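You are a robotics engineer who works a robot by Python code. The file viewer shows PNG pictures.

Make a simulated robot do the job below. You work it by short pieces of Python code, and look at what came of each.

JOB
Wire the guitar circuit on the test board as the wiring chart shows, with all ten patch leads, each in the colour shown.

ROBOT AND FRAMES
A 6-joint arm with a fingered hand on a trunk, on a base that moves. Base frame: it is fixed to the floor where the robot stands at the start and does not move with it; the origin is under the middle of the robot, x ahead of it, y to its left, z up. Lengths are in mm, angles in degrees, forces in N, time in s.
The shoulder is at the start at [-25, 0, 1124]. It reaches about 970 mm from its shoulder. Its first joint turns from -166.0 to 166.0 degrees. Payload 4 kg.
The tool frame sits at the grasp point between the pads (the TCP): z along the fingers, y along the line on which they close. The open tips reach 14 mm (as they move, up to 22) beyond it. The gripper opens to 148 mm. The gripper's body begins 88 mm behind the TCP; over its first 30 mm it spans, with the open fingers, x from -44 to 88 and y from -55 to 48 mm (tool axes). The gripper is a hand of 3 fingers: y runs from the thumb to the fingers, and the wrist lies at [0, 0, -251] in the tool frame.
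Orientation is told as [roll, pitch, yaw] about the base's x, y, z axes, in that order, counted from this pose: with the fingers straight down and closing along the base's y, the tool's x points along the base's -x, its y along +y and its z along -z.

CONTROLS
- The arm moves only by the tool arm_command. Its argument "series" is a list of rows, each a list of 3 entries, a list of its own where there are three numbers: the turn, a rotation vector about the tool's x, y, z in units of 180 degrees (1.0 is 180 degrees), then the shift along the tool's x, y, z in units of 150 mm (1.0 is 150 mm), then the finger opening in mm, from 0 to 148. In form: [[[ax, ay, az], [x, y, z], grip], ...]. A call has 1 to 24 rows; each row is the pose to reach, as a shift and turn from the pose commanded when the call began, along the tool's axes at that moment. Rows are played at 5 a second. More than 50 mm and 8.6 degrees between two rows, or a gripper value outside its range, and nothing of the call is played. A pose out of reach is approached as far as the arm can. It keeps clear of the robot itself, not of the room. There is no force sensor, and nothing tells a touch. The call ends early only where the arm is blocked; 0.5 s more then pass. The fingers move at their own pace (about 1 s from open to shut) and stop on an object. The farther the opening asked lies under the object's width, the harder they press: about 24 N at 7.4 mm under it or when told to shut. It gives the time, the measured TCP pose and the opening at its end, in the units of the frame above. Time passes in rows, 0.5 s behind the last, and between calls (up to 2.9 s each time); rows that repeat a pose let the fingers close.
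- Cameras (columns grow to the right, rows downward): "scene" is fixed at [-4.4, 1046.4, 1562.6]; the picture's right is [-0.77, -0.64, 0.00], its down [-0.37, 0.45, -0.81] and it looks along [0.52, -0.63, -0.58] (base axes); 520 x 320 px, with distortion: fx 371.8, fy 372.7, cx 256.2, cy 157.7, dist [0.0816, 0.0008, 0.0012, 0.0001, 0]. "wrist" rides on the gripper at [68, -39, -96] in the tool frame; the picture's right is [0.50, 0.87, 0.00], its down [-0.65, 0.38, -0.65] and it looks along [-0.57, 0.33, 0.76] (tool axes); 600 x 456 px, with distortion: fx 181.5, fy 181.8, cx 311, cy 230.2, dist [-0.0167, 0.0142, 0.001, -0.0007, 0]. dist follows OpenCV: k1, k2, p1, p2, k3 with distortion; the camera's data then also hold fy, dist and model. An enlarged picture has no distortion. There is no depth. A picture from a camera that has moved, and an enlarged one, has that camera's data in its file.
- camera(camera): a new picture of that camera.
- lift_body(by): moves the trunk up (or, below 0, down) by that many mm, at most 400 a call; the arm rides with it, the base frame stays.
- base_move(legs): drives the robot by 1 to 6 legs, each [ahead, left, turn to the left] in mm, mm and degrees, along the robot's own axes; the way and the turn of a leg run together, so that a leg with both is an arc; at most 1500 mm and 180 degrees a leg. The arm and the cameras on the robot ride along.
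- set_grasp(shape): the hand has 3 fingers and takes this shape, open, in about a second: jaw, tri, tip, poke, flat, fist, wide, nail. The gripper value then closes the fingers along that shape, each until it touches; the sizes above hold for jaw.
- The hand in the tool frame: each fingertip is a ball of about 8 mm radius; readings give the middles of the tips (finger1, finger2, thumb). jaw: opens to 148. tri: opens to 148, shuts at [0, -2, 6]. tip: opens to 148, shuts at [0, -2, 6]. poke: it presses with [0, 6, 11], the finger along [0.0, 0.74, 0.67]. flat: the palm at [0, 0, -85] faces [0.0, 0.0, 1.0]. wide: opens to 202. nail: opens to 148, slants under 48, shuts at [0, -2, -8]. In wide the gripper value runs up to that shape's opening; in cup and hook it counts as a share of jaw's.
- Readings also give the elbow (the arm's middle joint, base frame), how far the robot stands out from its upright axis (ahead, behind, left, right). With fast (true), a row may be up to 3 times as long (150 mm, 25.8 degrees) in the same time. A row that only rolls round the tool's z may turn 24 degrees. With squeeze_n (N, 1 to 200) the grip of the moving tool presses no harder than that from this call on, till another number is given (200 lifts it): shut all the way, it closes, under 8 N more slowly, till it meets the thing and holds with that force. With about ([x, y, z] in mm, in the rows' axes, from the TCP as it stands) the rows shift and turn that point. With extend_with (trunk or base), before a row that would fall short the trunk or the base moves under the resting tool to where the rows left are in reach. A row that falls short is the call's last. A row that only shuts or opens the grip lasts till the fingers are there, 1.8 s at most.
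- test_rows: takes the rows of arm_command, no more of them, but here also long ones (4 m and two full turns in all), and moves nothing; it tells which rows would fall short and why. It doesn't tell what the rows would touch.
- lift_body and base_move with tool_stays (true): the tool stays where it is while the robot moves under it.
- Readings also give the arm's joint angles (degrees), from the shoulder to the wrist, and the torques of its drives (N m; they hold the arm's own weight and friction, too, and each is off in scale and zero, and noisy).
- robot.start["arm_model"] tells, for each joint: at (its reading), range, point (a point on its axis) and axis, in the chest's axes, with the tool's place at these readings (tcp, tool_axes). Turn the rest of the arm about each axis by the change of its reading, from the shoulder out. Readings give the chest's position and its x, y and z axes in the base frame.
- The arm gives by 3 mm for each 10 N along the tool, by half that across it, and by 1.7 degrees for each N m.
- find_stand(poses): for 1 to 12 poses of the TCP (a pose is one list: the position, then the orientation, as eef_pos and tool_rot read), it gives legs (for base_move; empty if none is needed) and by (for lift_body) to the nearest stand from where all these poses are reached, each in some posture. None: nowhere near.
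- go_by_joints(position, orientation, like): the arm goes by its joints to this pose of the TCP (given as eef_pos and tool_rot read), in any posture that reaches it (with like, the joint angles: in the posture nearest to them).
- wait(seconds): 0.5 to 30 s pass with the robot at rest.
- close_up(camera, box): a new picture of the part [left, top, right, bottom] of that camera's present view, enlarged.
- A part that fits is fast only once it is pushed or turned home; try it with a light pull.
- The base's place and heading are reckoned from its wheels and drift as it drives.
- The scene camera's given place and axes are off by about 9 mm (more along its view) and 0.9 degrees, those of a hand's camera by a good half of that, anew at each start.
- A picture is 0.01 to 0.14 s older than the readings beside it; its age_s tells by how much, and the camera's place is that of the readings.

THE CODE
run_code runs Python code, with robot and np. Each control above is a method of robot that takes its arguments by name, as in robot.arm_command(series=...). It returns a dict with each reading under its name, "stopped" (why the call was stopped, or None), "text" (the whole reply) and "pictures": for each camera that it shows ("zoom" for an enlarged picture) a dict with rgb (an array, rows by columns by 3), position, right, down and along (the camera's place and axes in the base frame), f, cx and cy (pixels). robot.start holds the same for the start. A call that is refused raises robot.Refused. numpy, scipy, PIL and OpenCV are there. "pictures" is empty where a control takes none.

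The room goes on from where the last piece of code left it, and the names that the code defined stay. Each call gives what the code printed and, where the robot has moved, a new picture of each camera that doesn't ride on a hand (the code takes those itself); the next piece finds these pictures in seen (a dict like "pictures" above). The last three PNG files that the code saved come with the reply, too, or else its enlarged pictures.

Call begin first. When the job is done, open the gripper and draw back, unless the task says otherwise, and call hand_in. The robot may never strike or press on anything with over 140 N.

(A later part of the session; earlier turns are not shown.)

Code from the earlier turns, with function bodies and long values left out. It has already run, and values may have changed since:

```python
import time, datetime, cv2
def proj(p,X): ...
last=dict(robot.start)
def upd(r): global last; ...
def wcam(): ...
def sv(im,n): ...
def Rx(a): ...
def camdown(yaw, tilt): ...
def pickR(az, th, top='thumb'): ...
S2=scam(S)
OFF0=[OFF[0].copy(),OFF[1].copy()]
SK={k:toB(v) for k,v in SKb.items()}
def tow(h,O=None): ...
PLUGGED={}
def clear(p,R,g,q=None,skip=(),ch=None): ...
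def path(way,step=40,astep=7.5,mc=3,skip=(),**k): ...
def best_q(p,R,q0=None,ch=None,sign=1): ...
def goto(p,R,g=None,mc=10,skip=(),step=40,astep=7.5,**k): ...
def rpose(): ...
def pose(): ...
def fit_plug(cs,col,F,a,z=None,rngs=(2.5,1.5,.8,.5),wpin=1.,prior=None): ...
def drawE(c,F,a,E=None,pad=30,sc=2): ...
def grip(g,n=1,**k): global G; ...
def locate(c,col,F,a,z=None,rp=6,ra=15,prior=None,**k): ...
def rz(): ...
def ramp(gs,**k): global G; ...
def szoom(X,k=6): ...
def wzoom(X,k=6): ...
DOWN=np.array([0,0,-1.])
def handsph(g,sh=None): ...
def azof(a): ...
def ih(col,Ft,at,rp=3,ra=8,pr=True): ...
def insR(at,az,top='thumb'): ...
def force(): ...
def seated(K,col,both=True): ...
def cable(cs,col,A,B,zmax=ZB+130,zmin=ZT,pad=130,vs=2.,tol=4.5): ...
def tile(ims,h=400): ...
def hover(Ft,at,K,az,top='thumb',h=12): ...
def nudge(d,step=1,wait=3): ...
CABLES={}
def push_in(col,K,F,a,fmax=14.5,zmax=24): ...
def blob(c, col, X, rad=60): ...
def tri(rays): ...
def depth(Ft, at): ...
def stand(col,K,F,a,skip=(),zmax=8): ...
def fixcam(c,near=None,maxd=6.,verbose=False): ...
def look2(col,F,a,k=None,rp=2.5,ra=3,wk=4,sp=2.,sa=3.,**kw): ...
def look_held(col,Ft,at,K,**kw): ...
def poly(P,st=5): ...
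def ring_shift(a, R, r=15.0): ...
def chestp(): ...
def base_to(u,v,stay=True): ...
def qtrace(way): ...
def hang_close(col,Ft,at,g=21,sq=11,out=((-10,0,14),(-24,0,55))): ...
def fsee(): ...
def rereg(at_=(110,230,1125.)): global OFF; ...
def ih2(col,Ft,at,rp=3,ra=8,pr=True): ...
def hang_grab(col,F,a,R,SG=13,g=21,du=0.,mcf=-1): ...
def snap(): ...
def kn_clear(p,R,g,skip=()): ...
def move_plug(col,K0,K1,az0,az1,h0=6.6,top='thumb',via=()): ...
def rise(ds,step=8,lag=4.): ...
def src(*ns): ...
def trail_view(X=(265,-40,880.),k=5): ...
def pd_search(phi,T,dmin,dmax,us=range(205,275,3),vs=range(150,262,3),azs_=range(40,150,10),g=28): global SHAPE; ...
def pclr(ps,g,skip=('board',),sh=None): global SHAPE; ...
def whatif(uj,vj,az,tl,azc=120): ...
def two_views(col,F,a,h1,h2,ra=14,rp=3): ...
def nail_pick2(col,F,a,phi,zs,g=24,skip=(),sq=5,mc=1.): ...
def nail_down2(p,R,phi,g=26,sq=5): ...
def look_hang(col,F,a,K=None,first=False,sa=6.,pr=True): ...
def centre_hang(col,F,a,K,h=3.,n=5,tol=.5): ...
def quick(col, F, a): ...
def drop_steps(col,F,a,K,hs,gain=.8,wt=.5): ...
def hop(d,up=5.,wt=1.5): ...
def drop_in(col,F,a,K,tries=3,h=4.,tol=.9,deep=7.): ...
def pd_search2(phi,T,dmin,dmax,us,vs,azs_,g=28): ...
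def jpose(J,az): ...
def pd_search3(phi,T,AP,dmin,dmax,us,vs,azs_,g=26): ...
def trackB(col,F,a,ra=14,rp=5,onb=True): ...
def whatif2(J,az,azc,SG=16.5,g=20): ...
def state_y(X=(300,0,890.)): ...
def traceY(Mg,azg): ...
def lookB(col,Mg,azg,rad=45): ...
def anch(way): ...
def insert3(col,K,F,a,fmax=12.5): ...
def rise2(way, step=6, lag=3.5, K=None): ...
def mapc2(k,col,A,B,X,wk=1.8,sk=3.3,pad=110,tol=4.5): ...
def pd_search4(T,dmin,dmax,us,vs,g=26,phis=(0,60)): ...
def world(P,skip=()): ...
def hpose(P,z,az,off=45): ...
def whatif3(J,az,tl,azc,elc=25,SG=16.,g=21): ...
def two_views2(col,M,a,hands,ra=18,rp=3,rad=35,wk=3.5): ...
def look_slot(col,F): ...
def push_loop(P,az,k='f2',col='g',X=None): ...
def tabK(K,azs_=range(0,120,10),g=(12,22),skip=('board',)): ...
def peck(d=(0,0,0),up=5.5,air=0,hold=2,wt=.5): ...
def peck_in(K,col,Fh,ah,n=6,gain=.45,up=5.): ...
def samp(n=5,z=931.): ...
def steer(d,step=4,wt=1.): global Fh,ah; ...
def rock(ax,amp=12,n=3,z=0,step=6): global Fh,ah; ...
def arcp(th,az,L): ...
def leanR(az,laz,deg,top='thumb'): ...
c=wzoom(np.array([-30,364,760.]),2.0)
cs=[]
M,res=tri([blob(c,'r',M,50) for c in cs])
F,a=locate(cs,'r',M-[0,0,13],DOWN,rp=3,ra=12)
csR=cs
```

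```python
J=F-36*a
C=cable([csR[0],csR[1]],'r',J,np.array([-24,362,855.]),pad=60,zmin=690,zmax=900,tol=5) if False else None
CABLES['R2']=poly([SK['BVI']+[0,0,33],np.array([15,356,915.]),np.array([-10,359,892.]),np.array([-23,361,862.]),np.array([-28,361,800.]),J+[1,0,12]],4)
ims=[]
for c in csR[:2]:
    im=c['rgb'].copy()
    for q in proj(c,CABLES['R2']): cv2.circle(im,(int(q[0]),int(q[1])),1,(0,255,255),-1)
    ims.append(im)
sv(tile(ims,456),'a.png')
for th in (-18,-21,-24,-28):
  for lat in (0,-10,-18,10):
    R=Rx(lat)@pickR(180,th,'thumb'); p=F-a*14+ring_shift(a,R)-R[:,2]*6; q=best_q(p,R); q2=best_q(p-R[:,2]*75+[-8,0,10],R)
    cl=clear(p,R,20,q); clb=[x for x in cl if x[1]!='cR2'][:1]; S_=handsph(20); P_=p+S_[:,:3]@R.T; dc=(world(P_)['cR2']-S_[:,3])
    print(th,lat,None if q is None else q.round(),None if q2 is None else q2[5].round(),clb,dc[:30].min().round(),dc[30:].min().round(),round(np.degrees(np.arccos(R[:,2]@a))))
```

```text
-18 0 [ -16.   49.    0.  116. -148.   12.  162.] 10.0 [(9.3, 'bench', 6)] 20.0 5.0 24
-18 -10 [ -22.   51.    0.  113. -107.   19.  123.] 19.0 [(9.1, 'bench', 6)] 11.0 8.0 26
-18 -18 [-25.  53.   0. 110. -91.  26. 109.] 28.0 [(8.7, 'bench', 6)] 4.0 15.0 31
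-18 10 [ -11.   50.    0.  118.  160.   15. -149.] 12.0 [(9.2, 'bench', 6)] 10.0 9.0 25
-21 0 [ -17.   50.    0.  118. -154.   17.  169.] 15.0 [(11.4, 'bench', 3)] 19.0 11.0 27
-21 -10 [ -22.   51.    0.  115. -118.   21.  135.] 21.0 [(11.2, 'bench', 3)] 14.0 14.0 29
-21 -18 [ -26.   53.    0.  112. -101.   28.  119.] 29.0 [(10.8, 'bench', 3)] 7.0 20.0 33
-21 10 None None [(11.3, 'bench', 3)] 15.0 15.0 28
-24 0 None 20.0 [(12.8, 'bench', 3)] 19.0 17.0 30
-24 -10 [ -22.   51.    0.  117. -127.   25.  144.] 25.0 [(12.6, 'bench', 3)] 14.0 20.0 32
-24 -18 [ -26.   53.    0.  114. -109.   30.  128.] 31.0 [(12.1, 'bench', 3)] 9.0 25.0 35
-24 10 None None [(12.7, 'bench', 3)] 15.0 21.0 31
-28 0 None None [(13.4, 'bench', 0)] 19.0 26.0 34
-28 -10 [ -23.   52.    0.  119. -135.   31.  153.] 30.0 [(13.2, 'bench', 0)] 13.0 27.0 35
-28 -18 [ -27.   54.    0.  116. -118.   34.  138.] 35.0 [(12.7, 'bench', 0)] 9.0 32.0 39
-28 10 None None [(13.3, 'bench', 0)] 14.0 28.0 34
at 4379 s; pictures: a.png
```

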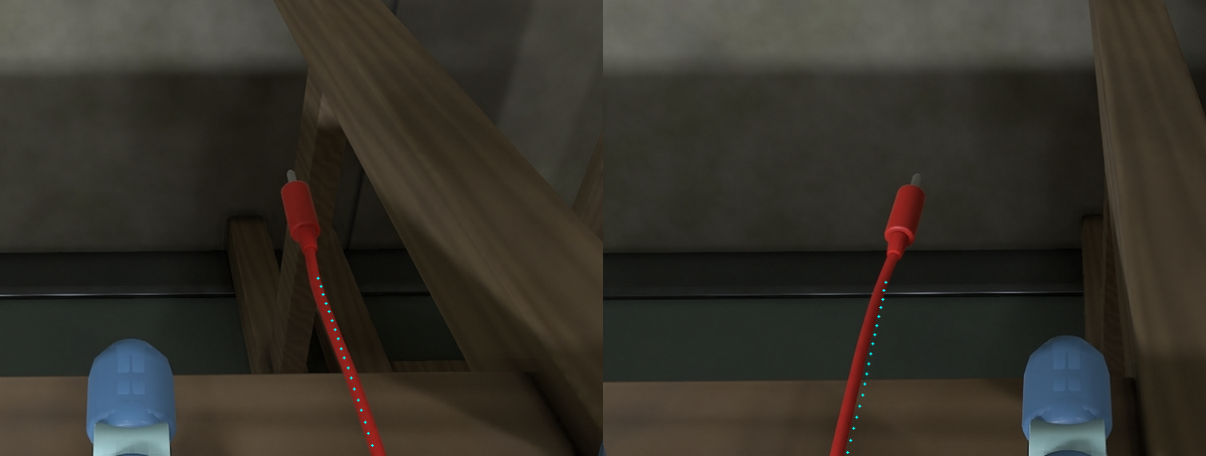

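```python
grip(30,6)
RH=Rx(-11)@pickR(180,-19.5,'thumb')
Ft,at=hang_grab('r',F,a,RH,SG=15,g=20,du=-.5,mcf=-1.5)
print(Ft,at,np.round(last['joint angles']))
```

```text
look [ 2.1 -2.2 -2.6] [-0.14  0.06 -0.99] (59, 58)
  look [-0.4  2.1  0.5] [-0.21  0.13 -0.97] (59, 44)
  clr [(8.1, 'bench', 6)] contact 1.2 [-0.8 -0.2 -1. ]
   [ 5.8 -6.  16.9] [ 0.26 -0.46  0.85] s [-13.3 -22.   -5.5] d [16.3 19.1 16.4] (62, 39)
[ 5.83 -6.01 16.91] [ 0.26 -0.46  0.85] [ -22.   51.    0.  114. -110.   21.  127.]
at 4391 s; pictures: scene, a.png
```

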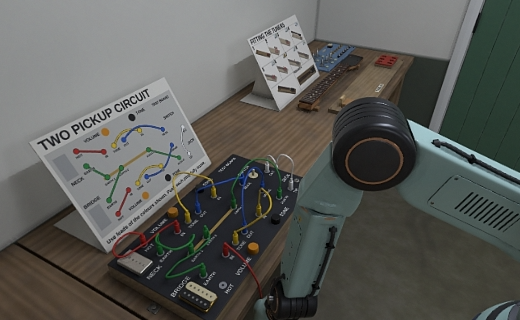

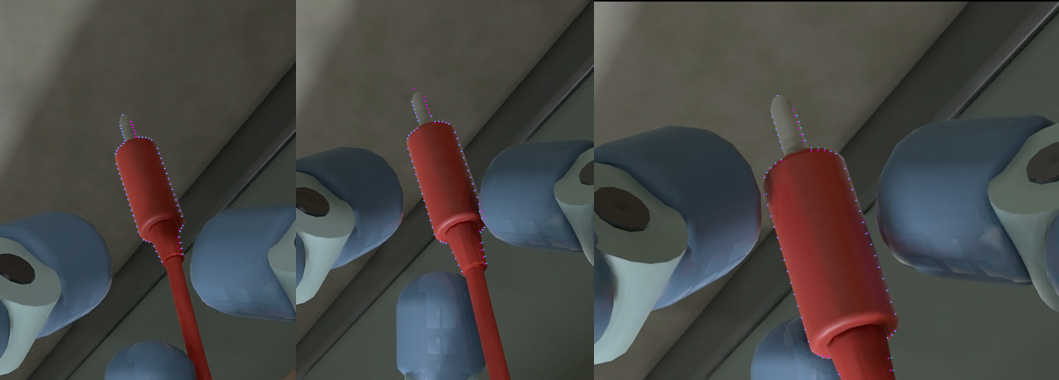

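```python
p,R=pose(); path([(p-(R@at)*1.2,R)],step=3,w=0,hold=1,verbose=False,mc=-2); Ft=Ft+at*1.2
Ft,at=hang_close('r',Ft,at,g=20)
print(Ft,at,pose()[0],np.round(last['joint angles']))
```

```text
[ 4.9 -5.9 16.8] [ 0.28 -0.33  0.9 ] ang 26.0 s [-13.4 -19.8  -9. ] d [12.4 11.4 13. ] (45, 29) gap 15.1
   in [7.2, 6.6, 4.3] r [12.5 11.3 15.1] z [5.  3.8 4.9] 15.1 4394.8
   [ 4.5 -5.2 16.8] [ 0.21 -0.23  0.95] ang 18.3 s [-13.  -18.3 -10. ] d [12.4  9.2 12.7] (49, 28) gap 14.5
   in [6.3, 5.8, 4.3] r [12.7  7.8 15.1] z [4.3 2.3 4.9] 14.5 4397.3
[ 4.52 -5.15 16.84] [ 0.21 -0.23  0.95] [-60.6  357.63 774.94] [ -24.   42.    0.  121. -104.   21.  122.]
at 4397 s; pictures: scene, a.png
```

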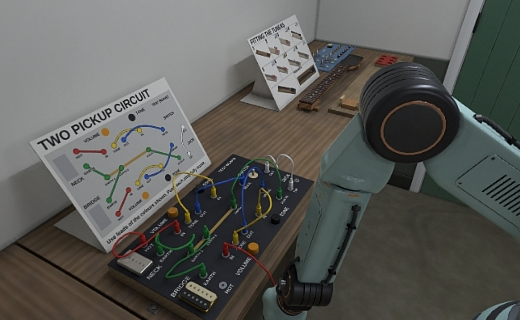

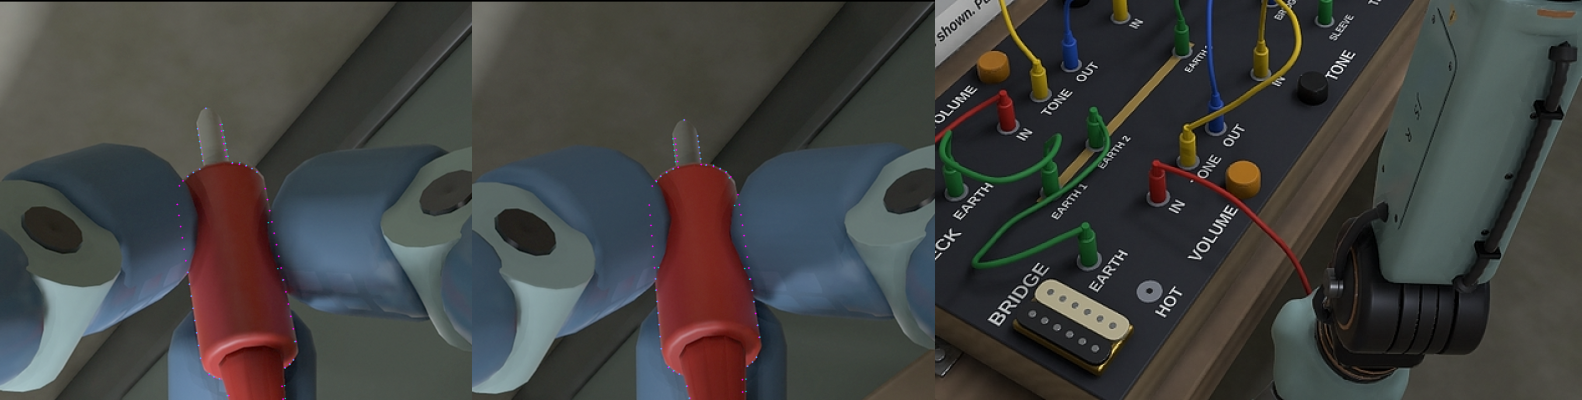

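```python
SC=tow(S2,OFF0)['position']; print(SC)
def visible(X,p,R,g=14):
    S=handsph(g); P=p+S[:,:3]@R.T; d=SC-X; d/=np.linalg.norm(d); t=np.maximum((P-X)@d,0); D=np.linalg.norm(P-X-t[:,None]*d,axis=1)-S[:,3]; return round(float(D.min())),int(D.argmin())
for az in range(100,250,10):
    R=insR(at,az,'thumb'); out=[]
    for h in (0,14,27):
        p=SK['BH']+[0,0,h]-R@Ft
        out.append(min(clear(p,R,g_,None,('board','cR2'))[0] for g_ in (14,21)))
    p=SK['BH']+[0,0,15]-R@Ft; q=best_q(p,R)
    print(az,out,'vis',visible(SK['BH']+[0,0,2],p,R),visible(SK['BH']+[0,0,45],p,R),None if q is None else q[[3,4,5,6]].round())
```

```text
[-276.56  808.54 1560.34]
100 [(-6.8, 'puB', 22), (4.5, 'puB', 21), (12.1, 'cG1', 6)] vis (-3, 20) (12, 11) [ 70. -14.  74. 108.]
110 [(-6.3, 'pBE', 5), (2.0, 'pBE', 4), (10.4, 'pBE', 3)] vis (-5, 20) (12, 11) [ 73. -17.  71. 101.]
120 [(-3.8, 'pBE', 5), (2.7, 'pBE', 4), (10.1, 'pBE', 3)] vis (-7, 21) (11, 29) [ 76. -19.  67.  93.]
130 [(0.0, 'puB', 22), (6.3, 'pBE', 3), (11.7, 'pBE', 3)] vis (-8, 22) (1, 29) [ 79. -22.  64.  86.]
140 [(4.7, 'puB', 22), (10.6, 'pBE', 3), (14.7, 'pBE', 2)] vis (-10, 27) (-10, 29) [ 83. -24.  60.  79.]
150 [(5.8, 'puB', 3), (14.0, 'puB', 21), (18.3, 'pBE', 2)] vis (0, 21) (-13, 29) [ 86. -26.  55.  72.]
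160 [(2.8, 'puB', 2), (12.1, 'puB', 1), (21.2, 'puB', 0)] vis (2, 20) (-7, 30) [ 90. -28.  51.  64.]
170 [(0.0, 'puB', 2), (10.0, 'puB', 1), (19.5, 'puB', 0)] vis (4, 20) (-8, 30) [ 93. -30.  46.  56.]
180 [(-1.9, 'puB', 2), (8.5, 'puB', 1), (18.2, 'puB', 0)] vis (-6, 36) (-8, 30) [ 96. -31.  42.  48.]
190 [(-2.9, 'puB', 2), (7.4, 'puB', 0), (17.2, 'puB', 0)] vis (3, 36) (-5, 30) [ 99. -32.  37.  38.]
200 [(-3.2, 'puB', 2), (6.3, 'puB', 0), (16.5, 'puB', 0)] vis (7, 0) (-1, 30) [101. -31.  33.  28.]
210 [(-3.3, 'puB', 2), (5.7, 'puB', 0), (16.1, 'puB', 0)] vis (5, 0) (-7, 9) [103. -29.  29.  15.]
220 [(-3.2, 'puB', 2), (5.4, 'puB', 0), (16.0, 'puB', 0)] vis (2, 7) (-7, 9) [105. -24.  25.   0.]
230 [(-2.8, 'puB', 2), (5.6, 'puB', 0), (16.1, 'puB', 0)] vis (-6, 6) (-4, 8) [106. -17.  23. -17.]
240 [(-1.6, 'puB', 2), (6.2, 'puB', 0), (16.5, 'puB', 0)] vis (-10, 4) (3, 8) [106.  -7.  22. -37.]
at 4397 s; pictures: none, as the robot has not moved
```

```python
CABLES.pop('R2',None)
p,R=pose(); Rh=insR(at,157,'thumb'); Rm=insR(at,180,'thumb')
way=[(np.array([-92,365,825.]),R),(np.array([-112,375,900.]),R),(np.array([-110,385,970.]),Rm),(np.array([-85,395,1025.]),Rh)]
for w in way: print(w[0],round(np.linalg.norm(w[0]-SK['BVI']-[0,0,30])))
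qtrace(way)
path(way,step=12,astep=4,w=0.3,mc=5)
Ft,at=ih2('r',Ft,at,rp=2,ra=5); print(depth(Ft,at),*rz())
sv(tile([drawE(ih.c,Ft,at,fit_plug.E[0],pad=200),szoom(np.array([0,380,970.]),2.2)['rgb'],wcam()['rgb']],450),'a.png')
```

```text
[-92. 365. 825.] 193
[-112.  375.  900.] 186
[-110.  385.  970.] 187
[ -85.  395. 1025.] 187
  n 23 min q5 21.0 maxstep [1. 2. 0. 2. 8. 3. 8.] err 0.2 end [-32.  14.   0. 110. -28.  55.  70.]
at [ -84.89  395.48 1024.96] gap 15.2 q [-32.  14.   0. 110. -28.  55.  71.] clr (28.3, 'bench', 16)
   [ 4.8 -5.1 15.8] [ 0.19 -0.19  0.96] ang 15.6 s [-11.9 -16.2 -10.1] d [11.4 11.2 11. ] (37, 23) gap 15.2
[7.5, 5.6, 3.4] r [12.1  8.2 13.7] z [4.1 3.2 4.6] 15.2 4402.5
at 4402 s; pictures: scene, a.png
```

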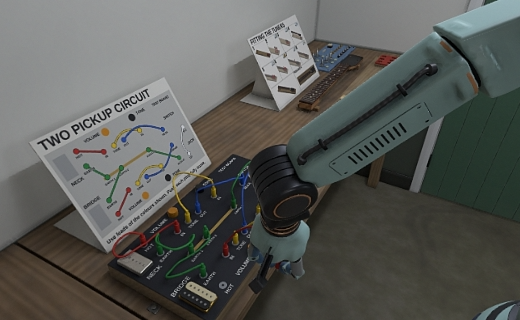

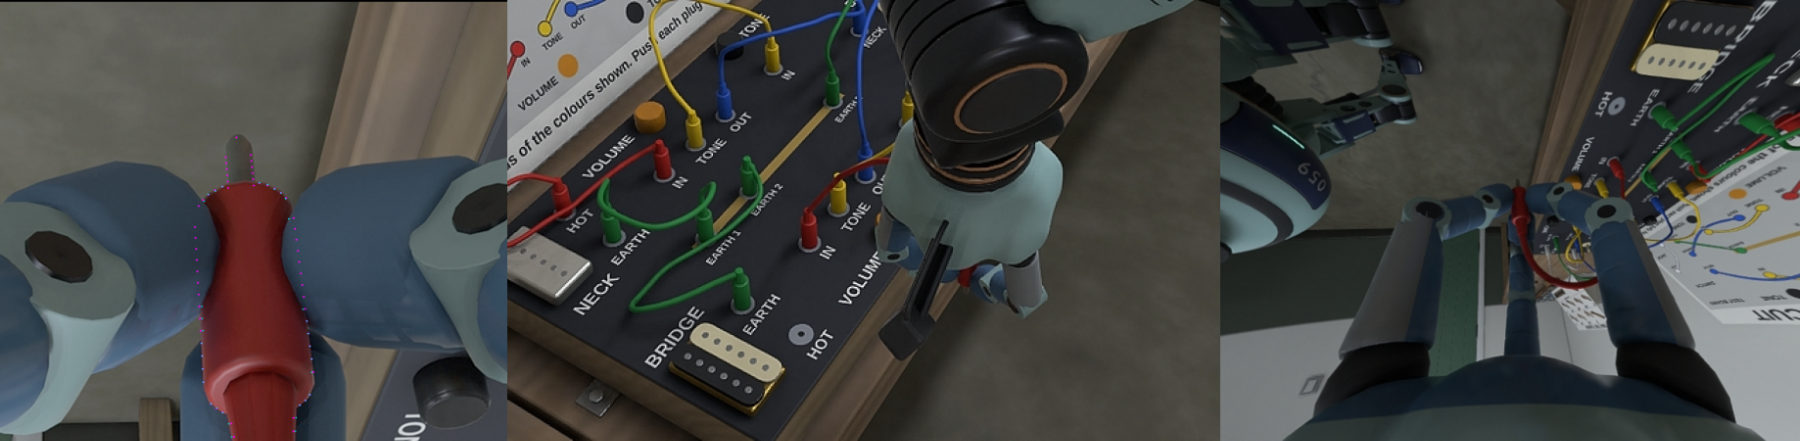

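```python
ph,Rh=hover(Ft,at,'BH',157,'thumb',h=12); print(ph,azof(-Rh[:,1]))
way=[(np.array([-30,410,1005.]),Rh),(np.array([12,416,975.]),Rh),(ph,Rh)]
path(way,step=9,astep=4,w=.6,mc=5,hold=2,skip=('board',)); upd(robot.wait(seconds=.5))
Ft,at=ih2('r',Ft,at,rp=2,ra=4); print(depth(Ft,at),*rz())
Fp,ap=look_held('r',Ft,at,'BH')
sv(tile([drawE(look2.c,Fp,ap,look2.E[0],pad=100),drawE(look2.s,Fp,ap,look2.E[1],pad=60)],450),'b.png')
sv(tile([szoom(np.array([40,390,950.]),3.3)['rgb'],wcam()['rgb']],600),'a.png')
```

```text
[ 30.27 415.01 942.92] 158.07008186302366
at [ 30.61 415.73 942.53] gap 14.5 q [-26.  35.   0.  88. -24.  53.  62.] clr (23.1, 'pBE', 2)
   [ 4.4 -4.5 16.4] [ 0.19 -0.18  0.96] ang 15.3 s [-11.8 -16.9 -10.5] d [12.5 12.1 11.4] (44, 29) gap 14.5
[7.8, 6.4, 3.6] r [12.8 10.  13.7] z [4.8 3.2 4.6] 14.5 4407.0
  tip [ 0.2 -0.3 11.4] axis [ 0.01 -0.01 -1.  ] (73, 50) [46, 27] fix [-1.4 -1.3]
at 4407 s; pictures: scene, b.png, a.png
```

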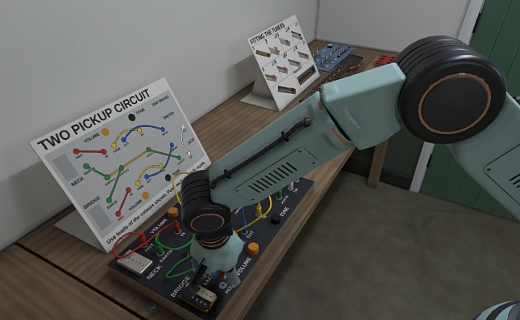

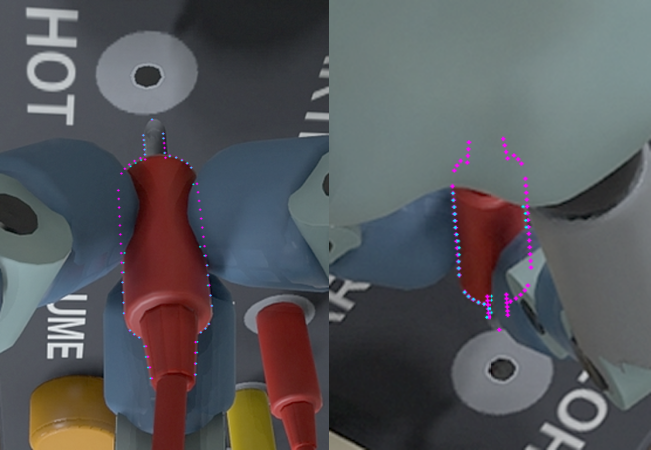

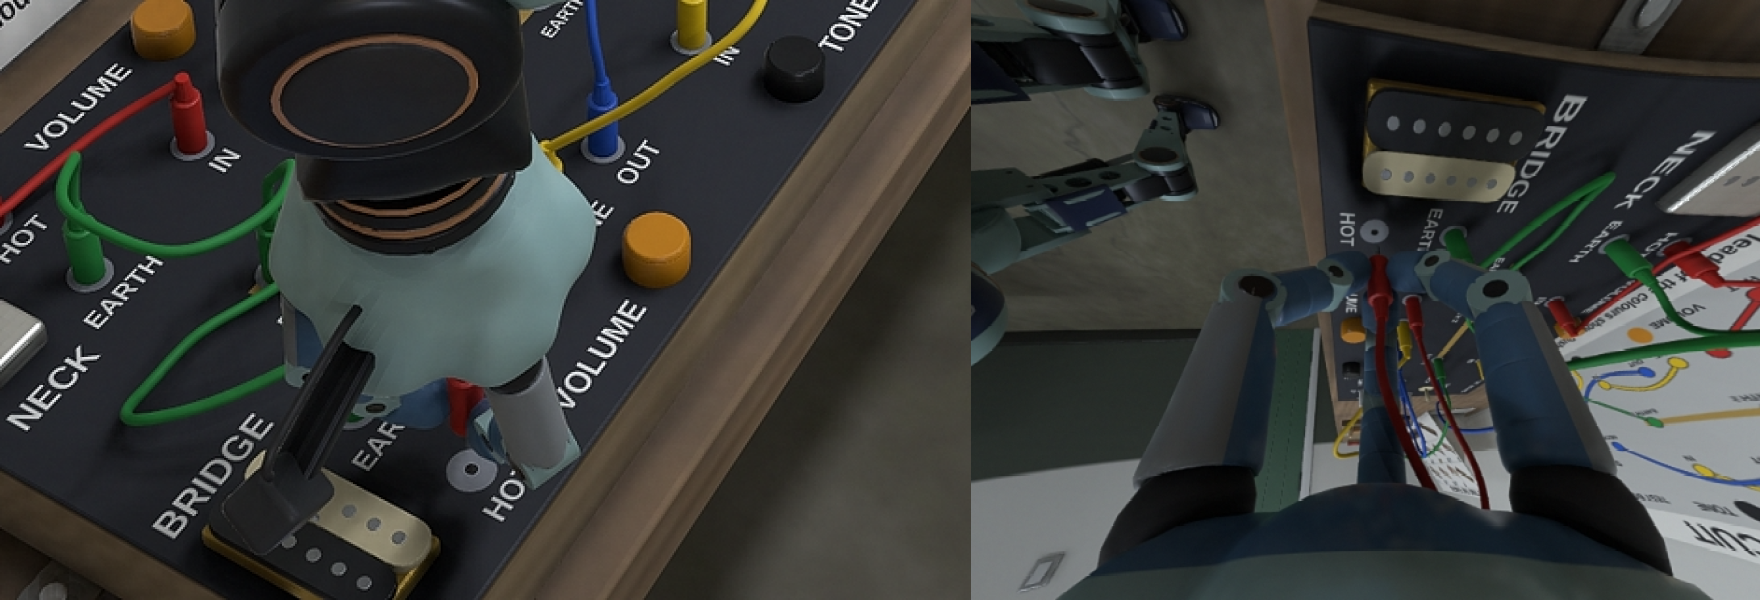

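```python
Fp,ap=stand('r','BH',Fp,ap,skip=('cables',),zmax=7)
print(Fp-SK['BH'],ap,*rz())
p,R=pose(); print(clear(p+[0,0,-7],R,14,None,('cables',))[:3])
```

```text
tip [ 0.2 -0.4  5.3] axis [ 0.01 -0.02 -1.  ] (68, 43) [41, 27] fix [-0.3 -0.6]
  tip [ 0.1 -0.3  2.3] axis [ 0.01 -0.02 -1.  ] (65, 38) [38, 27] fix [ 0.4 -0.4]
  push  0:1.2 3:-0.7 5:2.9 8:4.4
  tip [ 0.  -0.3 -4.8] axis [ 0.03 -0.06 -1.  ] (70, 51) [44, 26] fix [0.6 0.1]
[-0.37  0.55  8.66] [ 0.03 -0.06 -1.  ] r [11.2  8.8 13.7] z [3.7 3.2 4.6] 14.6 4412.7
[(-1.4, 'board', 20), (3.8, 'puB', 3), (17.5, 'pBE', 3)]
at 4413 s; pictures: scene, a.png
```

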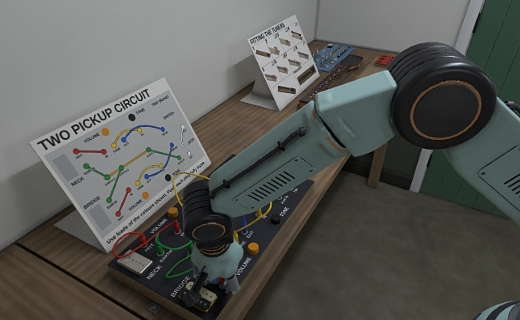

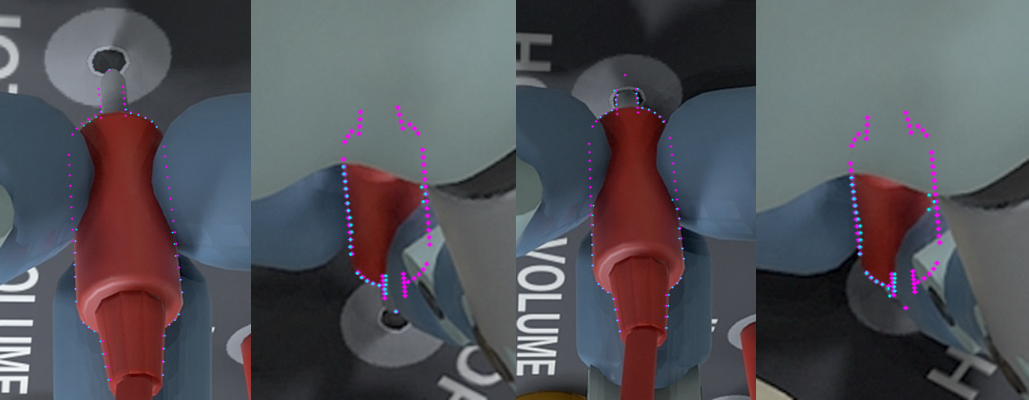

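```python
nudge([.5,-1.,0],step=1.2,wait=0)
grip(4,3,squeeze_n=15); print('  ',*rz())
z,f=push_in('r','BH',Fp,ap,fmax=12.5,zmax=22)
F_,a_=look2('r',SK['BH']+[0,0,1],DOWN,'BH',wpin=0); print(F_-SK['BH'],*rz())
sv(tile([drawE(look2.c,F_,a_,look2.E[0],pad=100),drawE(look2.s,F_,a_,look2.E[1],pad=60)],450),'a.png')
```

```text
r [12.9  8.8 13.7] z [4.2 3.2 4.6] 14.4 4414.1
  push  7:2.0 10:5.1 12:7.7 14:9.7 15:10.4 17:10.1 18:11.9 20:13.3
  tip [  0.1  -1.3 -12.8] axis [ 0.   -0.04 -1.  ] (51, 32) [35, 16] fix [ 1.2 -2.6]
[ 0.1  -0.84  0.68] r [11.2  7.4 12.6] z [4.  3.4 3.7] 15.9 4421.8
at 4422 s; pictures: scene, a.png
```

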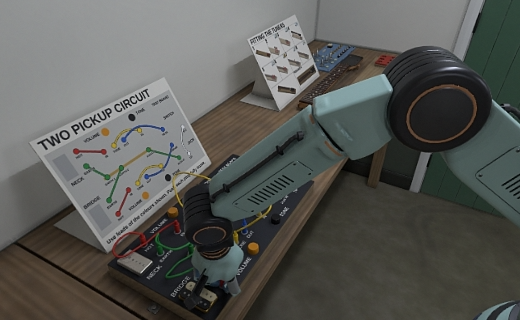

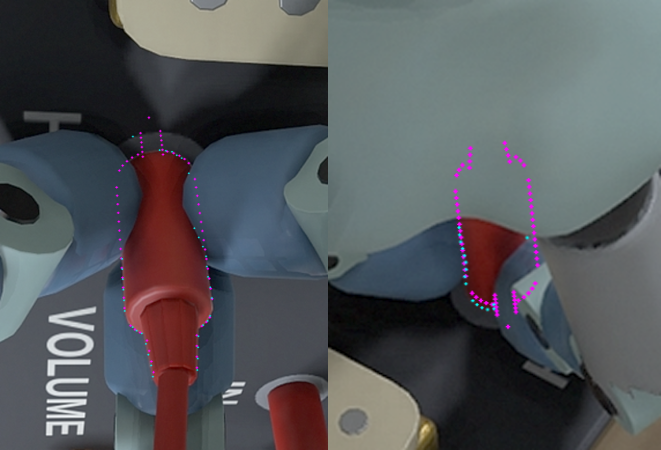

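```python
nudge([0,0,4],step=1.5,wait=0)
ramp(list(np.linspace(13,20,8)),squeeze_n=5)
nudge([0,0,7],step=2,wait=0)
F_,a_=look2('r',SK['BH']+[0,0,.5],DOWN,'BH',wpin=0); print(F_-SK['BH'],*rz())
p,R=rpose(); print('tips',(p+np.array(last['fingertips'])@R.T-SK['BH']).round(1))
sv(tile([drawE(look2.c,F_,a_,look2.E[0],pad=100),drawE(look2.s,F_,a_,look2.E[1],pad=60),wcam()['rgb']],450),'a.png')
```

```text
tip [  0.3  -0.7 -12.8] axis [ 0.01 -0.02 -1.  ] (81, 50) [51, 30] fix [ 0.9 -0.5]
[ 0.14 -0.52  0.7 ] r [14.7 10.9 21. ] z [3.5 3.9 6.8] 18.3 4426.3
tips [[ 13.3   6.4  15.5]
 [  3.1 -12.7  18.9]
 [-17.    5.3   9.1]]
at 4426 s; pictures: scene, a.png
```

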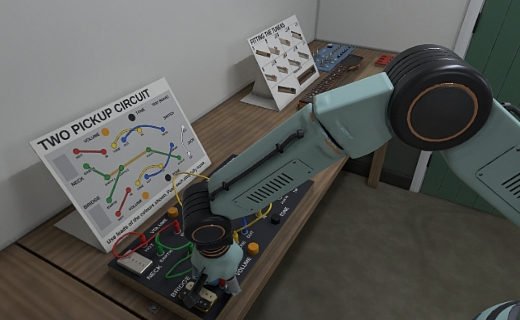

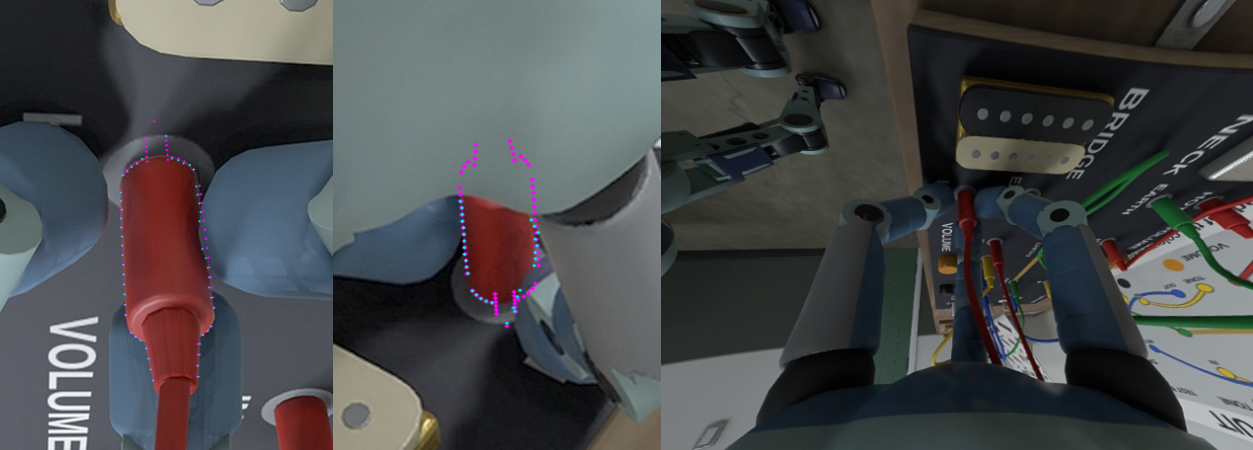

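```python
ramp([21,22,23,23],squeeze_n=5); nudge([1,-.3,4],step=2,wait=0)
ramp(list(np.linspace(22,8,10))+[8]*2,squeeze_n=5); grip(4,3,squeeze_n=15); print(*rz())
p,R=rpose(); print('tips',(p+np.array(last['fingertips'])@R.T-SK['BH']).round(1))
f0=force(); log=[]
for i in range(7):
    nudge([0,0,-1.2],step=1.3,wait=0); f=force()-f0; log.append((round(f,1),round(rpose()[0][2]-p[2],1)))
    if f>12: break
print(log)
p2,R=rpose(); print('tips',(p2+np.array(last['fingertips'])@R.T-SK['BH']).round(1))
F_,a_=look2('r',SK['BH']+[0,0,.5],DOWN,'BH',wpin=0); print(F_-SK['BH'],*rz())
sv(tile([drawE(look2.c,F_,a_,look2.E[0],pad=100),drawE(look2.s,F_,a_,look2.E[1],pad=60)],450),'a.png')
```

```text
r [11.   8.3 13.8] z [3.7 2.9 5.9] 13.9 4432.0
tips [[ 10.5   4.6  18.4]
 [  1.9  -9.7  22. ]
 [-10.9   2.1  14.5]]
[(3.2, np.float64(-0.2)), (4.9, np.float64(-0.4)), (8.0, np.float64(-0.6)), (9.4, np.float64(0.9)), (9.1, np.float64(-1.6)), (10.6, np.float64(-2.2)), (13.6, np.float64(-2.6))]
tips [[ 11.1   3.5  15.5]
 [  2.3 -10.1  20. ]
 [-10.2   1.5  13.4]]
  tip [ -0.2  -0.3 -13.9] axis [-0.02  0.01 -1.  ] (60, 40) [37, 23] fix [-1.7  0.8]
[ 0.04 -0.43 -0.43] r [11.7  7.7 13. ] z [4.1 2.1 4.4] 14.7 4435.2
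at 4435 s; pictures: scene, a.png
```

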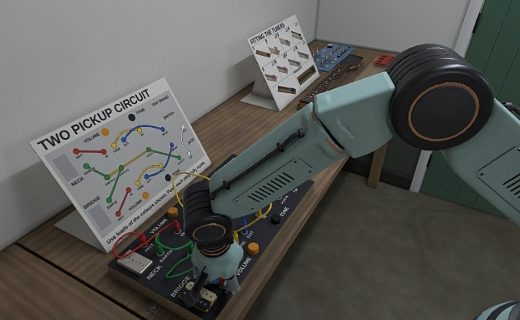

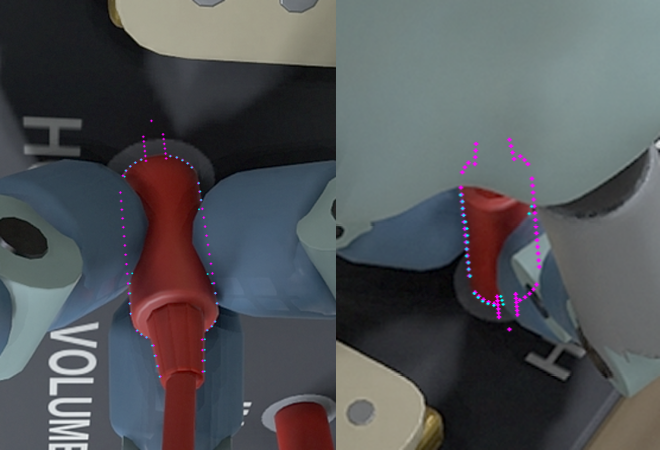

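```python
nudge([0,0,4.5],step=1.5,wait=0)
ramp(list(np.linspace(13,25,8)),squeeze_n=5)
rise2([([0,0,8],0),([0,0,18],0)],K='BH'); PLUGGED['BH']='r'
ramp(list(np.linspace(26,45,6)),squeeze_n=5); i0=wcam()['rgb']
rise2([([-3,2,12],0),([-8,5,28],0),([-16,9,48],0)],K='BH'); i1=wcam()['rgb']
sv(tile([i0,i1,szoom(np.array([40,390,960.]),3)['rgb']],456),'a.png')
```

```text
at 4445 s; pictures: scene, a.png
```

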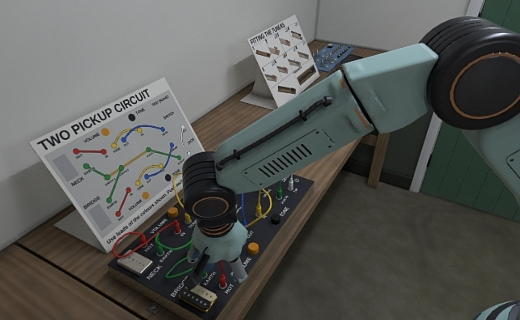

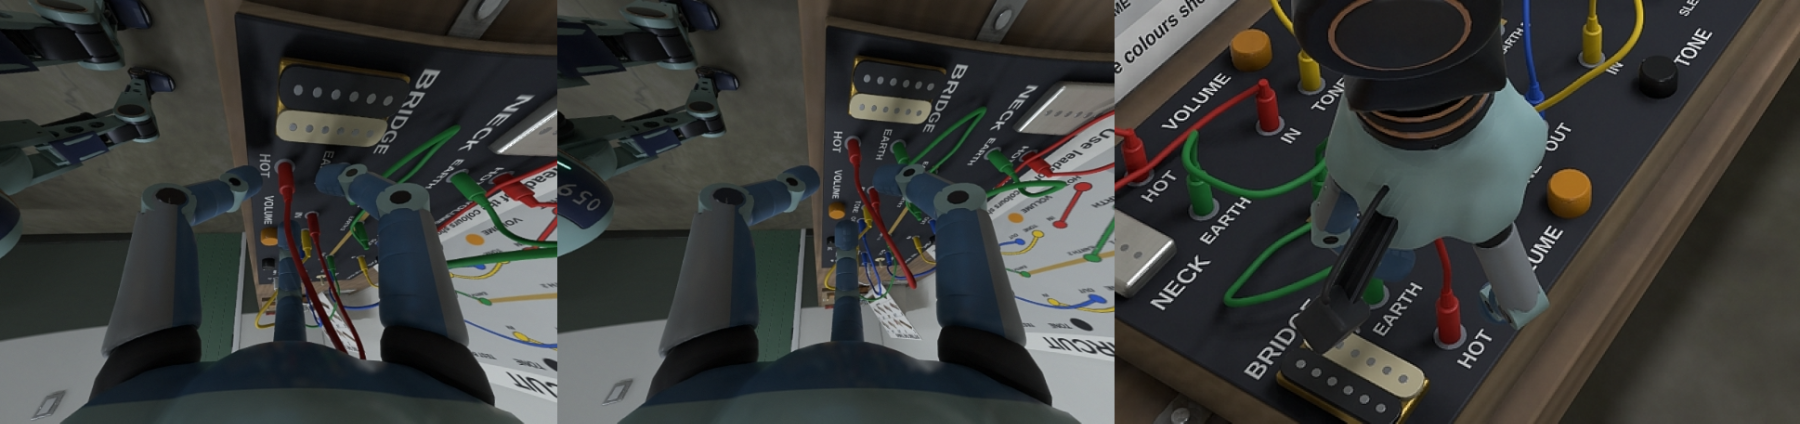

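```python
rise2([([-12,6,25],0),([-25,10,60],0),([-30,10,120],0)],K='BH',step=10)
CABLES['R2']=poly([SK['BH']+[0,0,33],SK['BH']+[10,-10,110],np.array([60,380,1040.]),SK['BVI']+[0,5,110],SK['BVI']+[0,0,33]],4)
goto((20,380,1150.),camdown(0,8),135,hold=1)
base_to(-400,230)
goto((120,380,1150.),camdown(0,8),135,hold=2)
rereg((120,380,1150.))
RES={}; ims=[]
for K in ('BH','BVI','BE','E2','E1','NE','NH','NVI','NVT','BVT'):
    RES[K]=seated(K,PLUGGED[K]); ims.append(cv2.resize(seated.im,(380,220)))
sv(np.vstack([np.hstack(ims[:5]),np.hstack(ims[5:])]),'a.png')
```

```text
at [  19.94  379.79 1150.1 ] gap 135.4 q [-16.  26.   0.  66.  -0.  89. -46.] clr (80.1, 'cR2', 10)
  base None [30.2, 458.5, 8.3] chest [-401.  230. 1128.] tcp [  17.  381. 1150.]
at [ 120.34  379.12 1150.72] gap 135.4 q [-19.  19.   0.  76.  -0.  85. -43.] clr (94.6, 'cR2', 10)
  disc [ 0.61 -0.54  0.7  -0.04 -0.1  -0.04  9.  ]
  disc [ 0.14 -0.12  0.82 -0.01 -0.07 -0.01  8.5 ]
  seated BH [ 0.15  0.08 -0.06] [-0.01  0.01 -1.  ] (97, 81)
  seated BVI [ 0.09 -0.13 -0.33] [ 0.  0. -1.] (102, 82)
  seated BE [-0.03  0.   -0.14] [ 0.  0. -1.] (93, 84)
  seated E2 [-0.04 -0.09 -0.17] [ 0.   -0.01 -1.  ] (90, 72)
  seated E1 [-0.03 -0.04 -0.22] [ 0.    0.01 -1.  ] (81, 65)
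  seated NE [0.02 0.08 0.5 ] [ 0.   -0.02 -1.  ] (102, 88)
  seated NH [-0.2   0.   -0.06] [-0.01  0.   -1.  ] (98, 88)
  seated NVI [ 0.09 -0.01 -0.19] [ 0.01 -0.01 -1.  ] (102, 89)
  seated NVT [ 0.04 -0.05 -0.32] [ 0.01 -0.   -1.  ] (108, 100)
  seated BVT [ 0.06 -0.33 -0.1 ] [ 0.01 -0.01 -1.  ] (105, 86)
at 4458 s; pictures: scene, a.png
```

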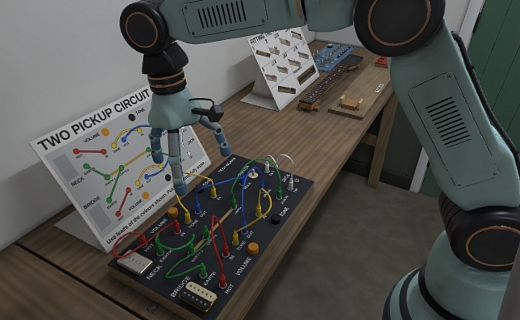

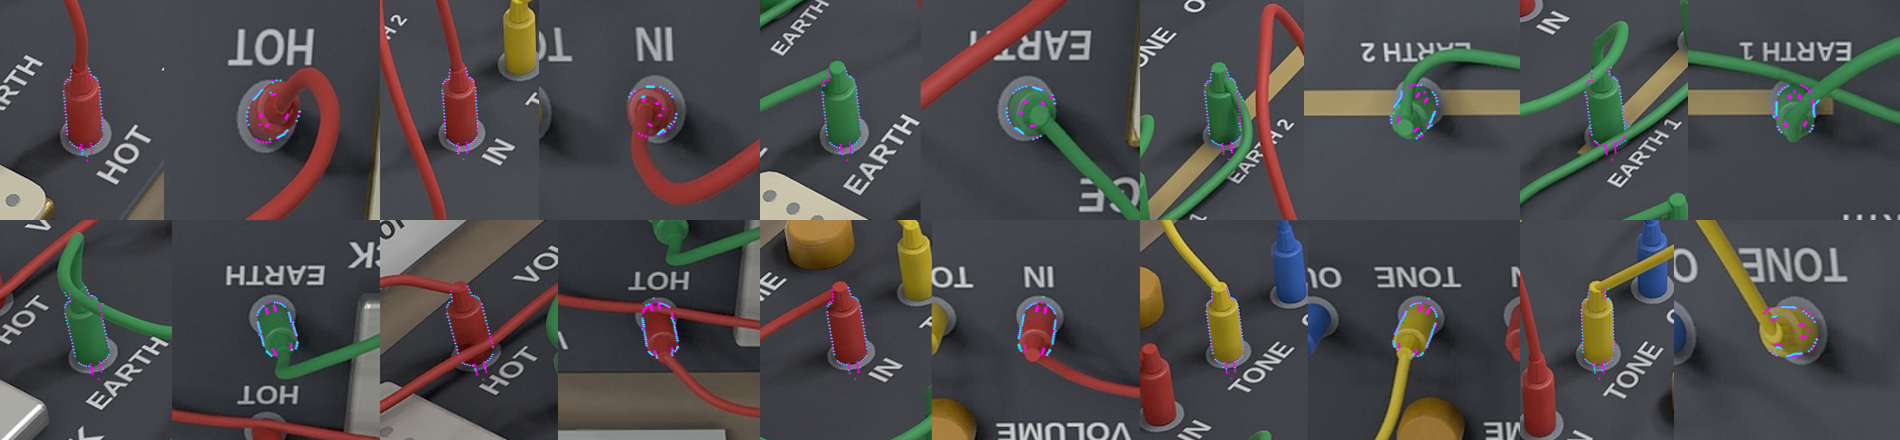

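```python
goto((120,170,1160.),camdown(0,8),135,hold=2)
ims=[]
for K in ('BVO','NVO','BTI','NTI','E3','SWB','SWN','SLEEVE','TIP','SWO'):
    if PLUGGED[K]=='w': WTH=112
    try: RES[K]=seated(K,PLUGGED[K]); ims.append(cv2.resize(seated.im,(380,220)))
    except Exception as e: print(K,e); ims.append(np.zeros((220,380,3),'u1'))
sv(np.vstack([np.hstack(ims[:5]),np.hstack(ims[5:])]),'a.png')
sv(szoom(np.array([380,250,1010.]),2.6)['rgb'],'b.png')
```

```text
at [ 119.32  170.68 1158.65] gap 135.4 q [  5.  16.   0.  81.  -0.  84. -66.] clr (105.2, 'cR2', 0)
  seated BVO [-0.06  0.09 -0.17] [-0.    0.01 -1.  ] (93, 85)
  seated NVO [-0.    0.03 -0.17] [ 0. -0. -1.] (106, 94)
  seated BTI [-0.41  0.67  0.2 ] [-0.    0.02 -1.  ] (107, 79)
  seated NTI [ 0.01 -0.05 -0.29] [ 0. -0. -1.] (109, 98)
  seated E3 [-0.03  0.09 -0.22] [ 0.  0. -1.] (102, 96)
  seated SWB [ 0.03 -0.04 -0.3 ] [ 0. -0. -1.] (84, 72)
  seated SWN [ 0.01  0.04 -0.17] [-0. -0. -1.] (94, 72)
  seated SLEEVE [ 0.07 -0.12 -0.36] [ 0.01 -0.   -1.  ] (103, 93)
  seated TIP [-0.03 -0.07 -0.26] [ 0.01  0.01 -1.  ] (49, 47)
  seated SWO [ 0.1  -0.01  0.2 ] [ 0.01 -0.01 -1.  ] (63, 53)
at 4460 s; pictures: scene, a.png, b.png
```

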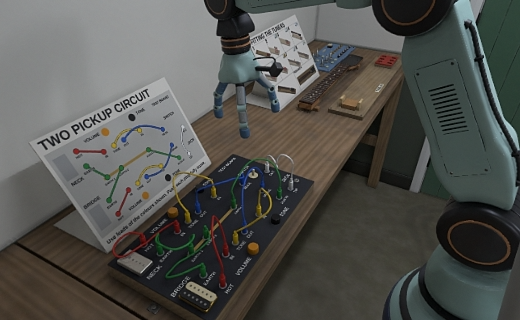

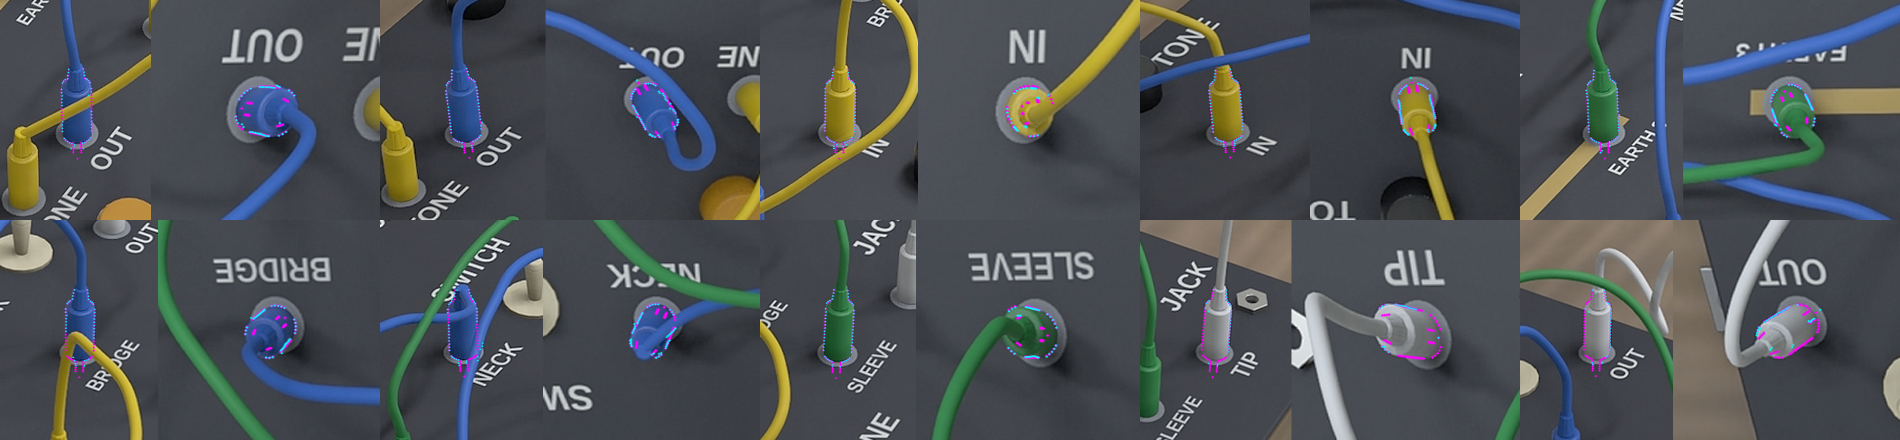

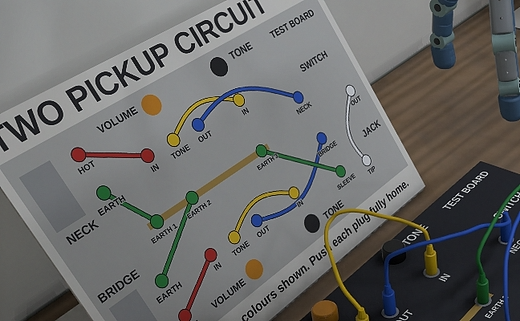

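```python
goto((130,250,1230.),camdown(0,8),135,hold=2,verbose=False)
top=wzoom(np.array([138,250,930.]),2.1)['rgb']; sv(cv2.resize(top,None,fx=2.2,fy=2.2,interpolation=cv2.INTER_CUBIC),'b.png')
goto((110,500,1150.),camdown(0,8),135,verbose=False)
goto((150,590,1010.),camdown(0,8),135,hold=2)
ims=[]
for K in ('NE','NH','E1'):
    c=fixcam(wzoom(SK[K]+[0,0,12],6),SK[K]); s=fixcam(szoom(SK[K]+[0,0,12],6),SK[K])
    F_,a_=fit_plug([c,s],PLUGGED[K],SK[K]+[0,0,.2],DOWN,rngs=(2,1.2,.7),wpin=0,prior=lambda F,a:np.r_[(F[:2]-SK[K][:2])/.2,a[:2]/.02]); print(K,(F_-SK[K]).round(2),a_.round(2),fit_plug.info,c['nfix'])
    for cc in (c,s):
        u=proj(cc,SK[K]+[0,0,14])[0].astype(int); ims.append(cc['rgb'][max(0,u[1]-80):u[1]+80,max(0,u[0]-60):u[0]+60])
sv(tile(ims,420),'a.png')
```

```text
at [ 149.59  589.65 1010.52] gap 135.4 q [-36.  46.   0.  54.   0.  80. -26.] clr (60.3, 'cG1', 20)
NE [-0.51  0.43  1.32] [-0.   -0.02 -1.  ] (75, 60) 2
NH [-0.11  0.01 -0.13] [-0.02  0.01 -1.  ] (98, 88) 2
E1 [-0.05 -0.04 -0.36] [ 0.    0.01 -1.  ] (80, 64) 1
at 4465 s; pictures: scene, b.png, a.png
```

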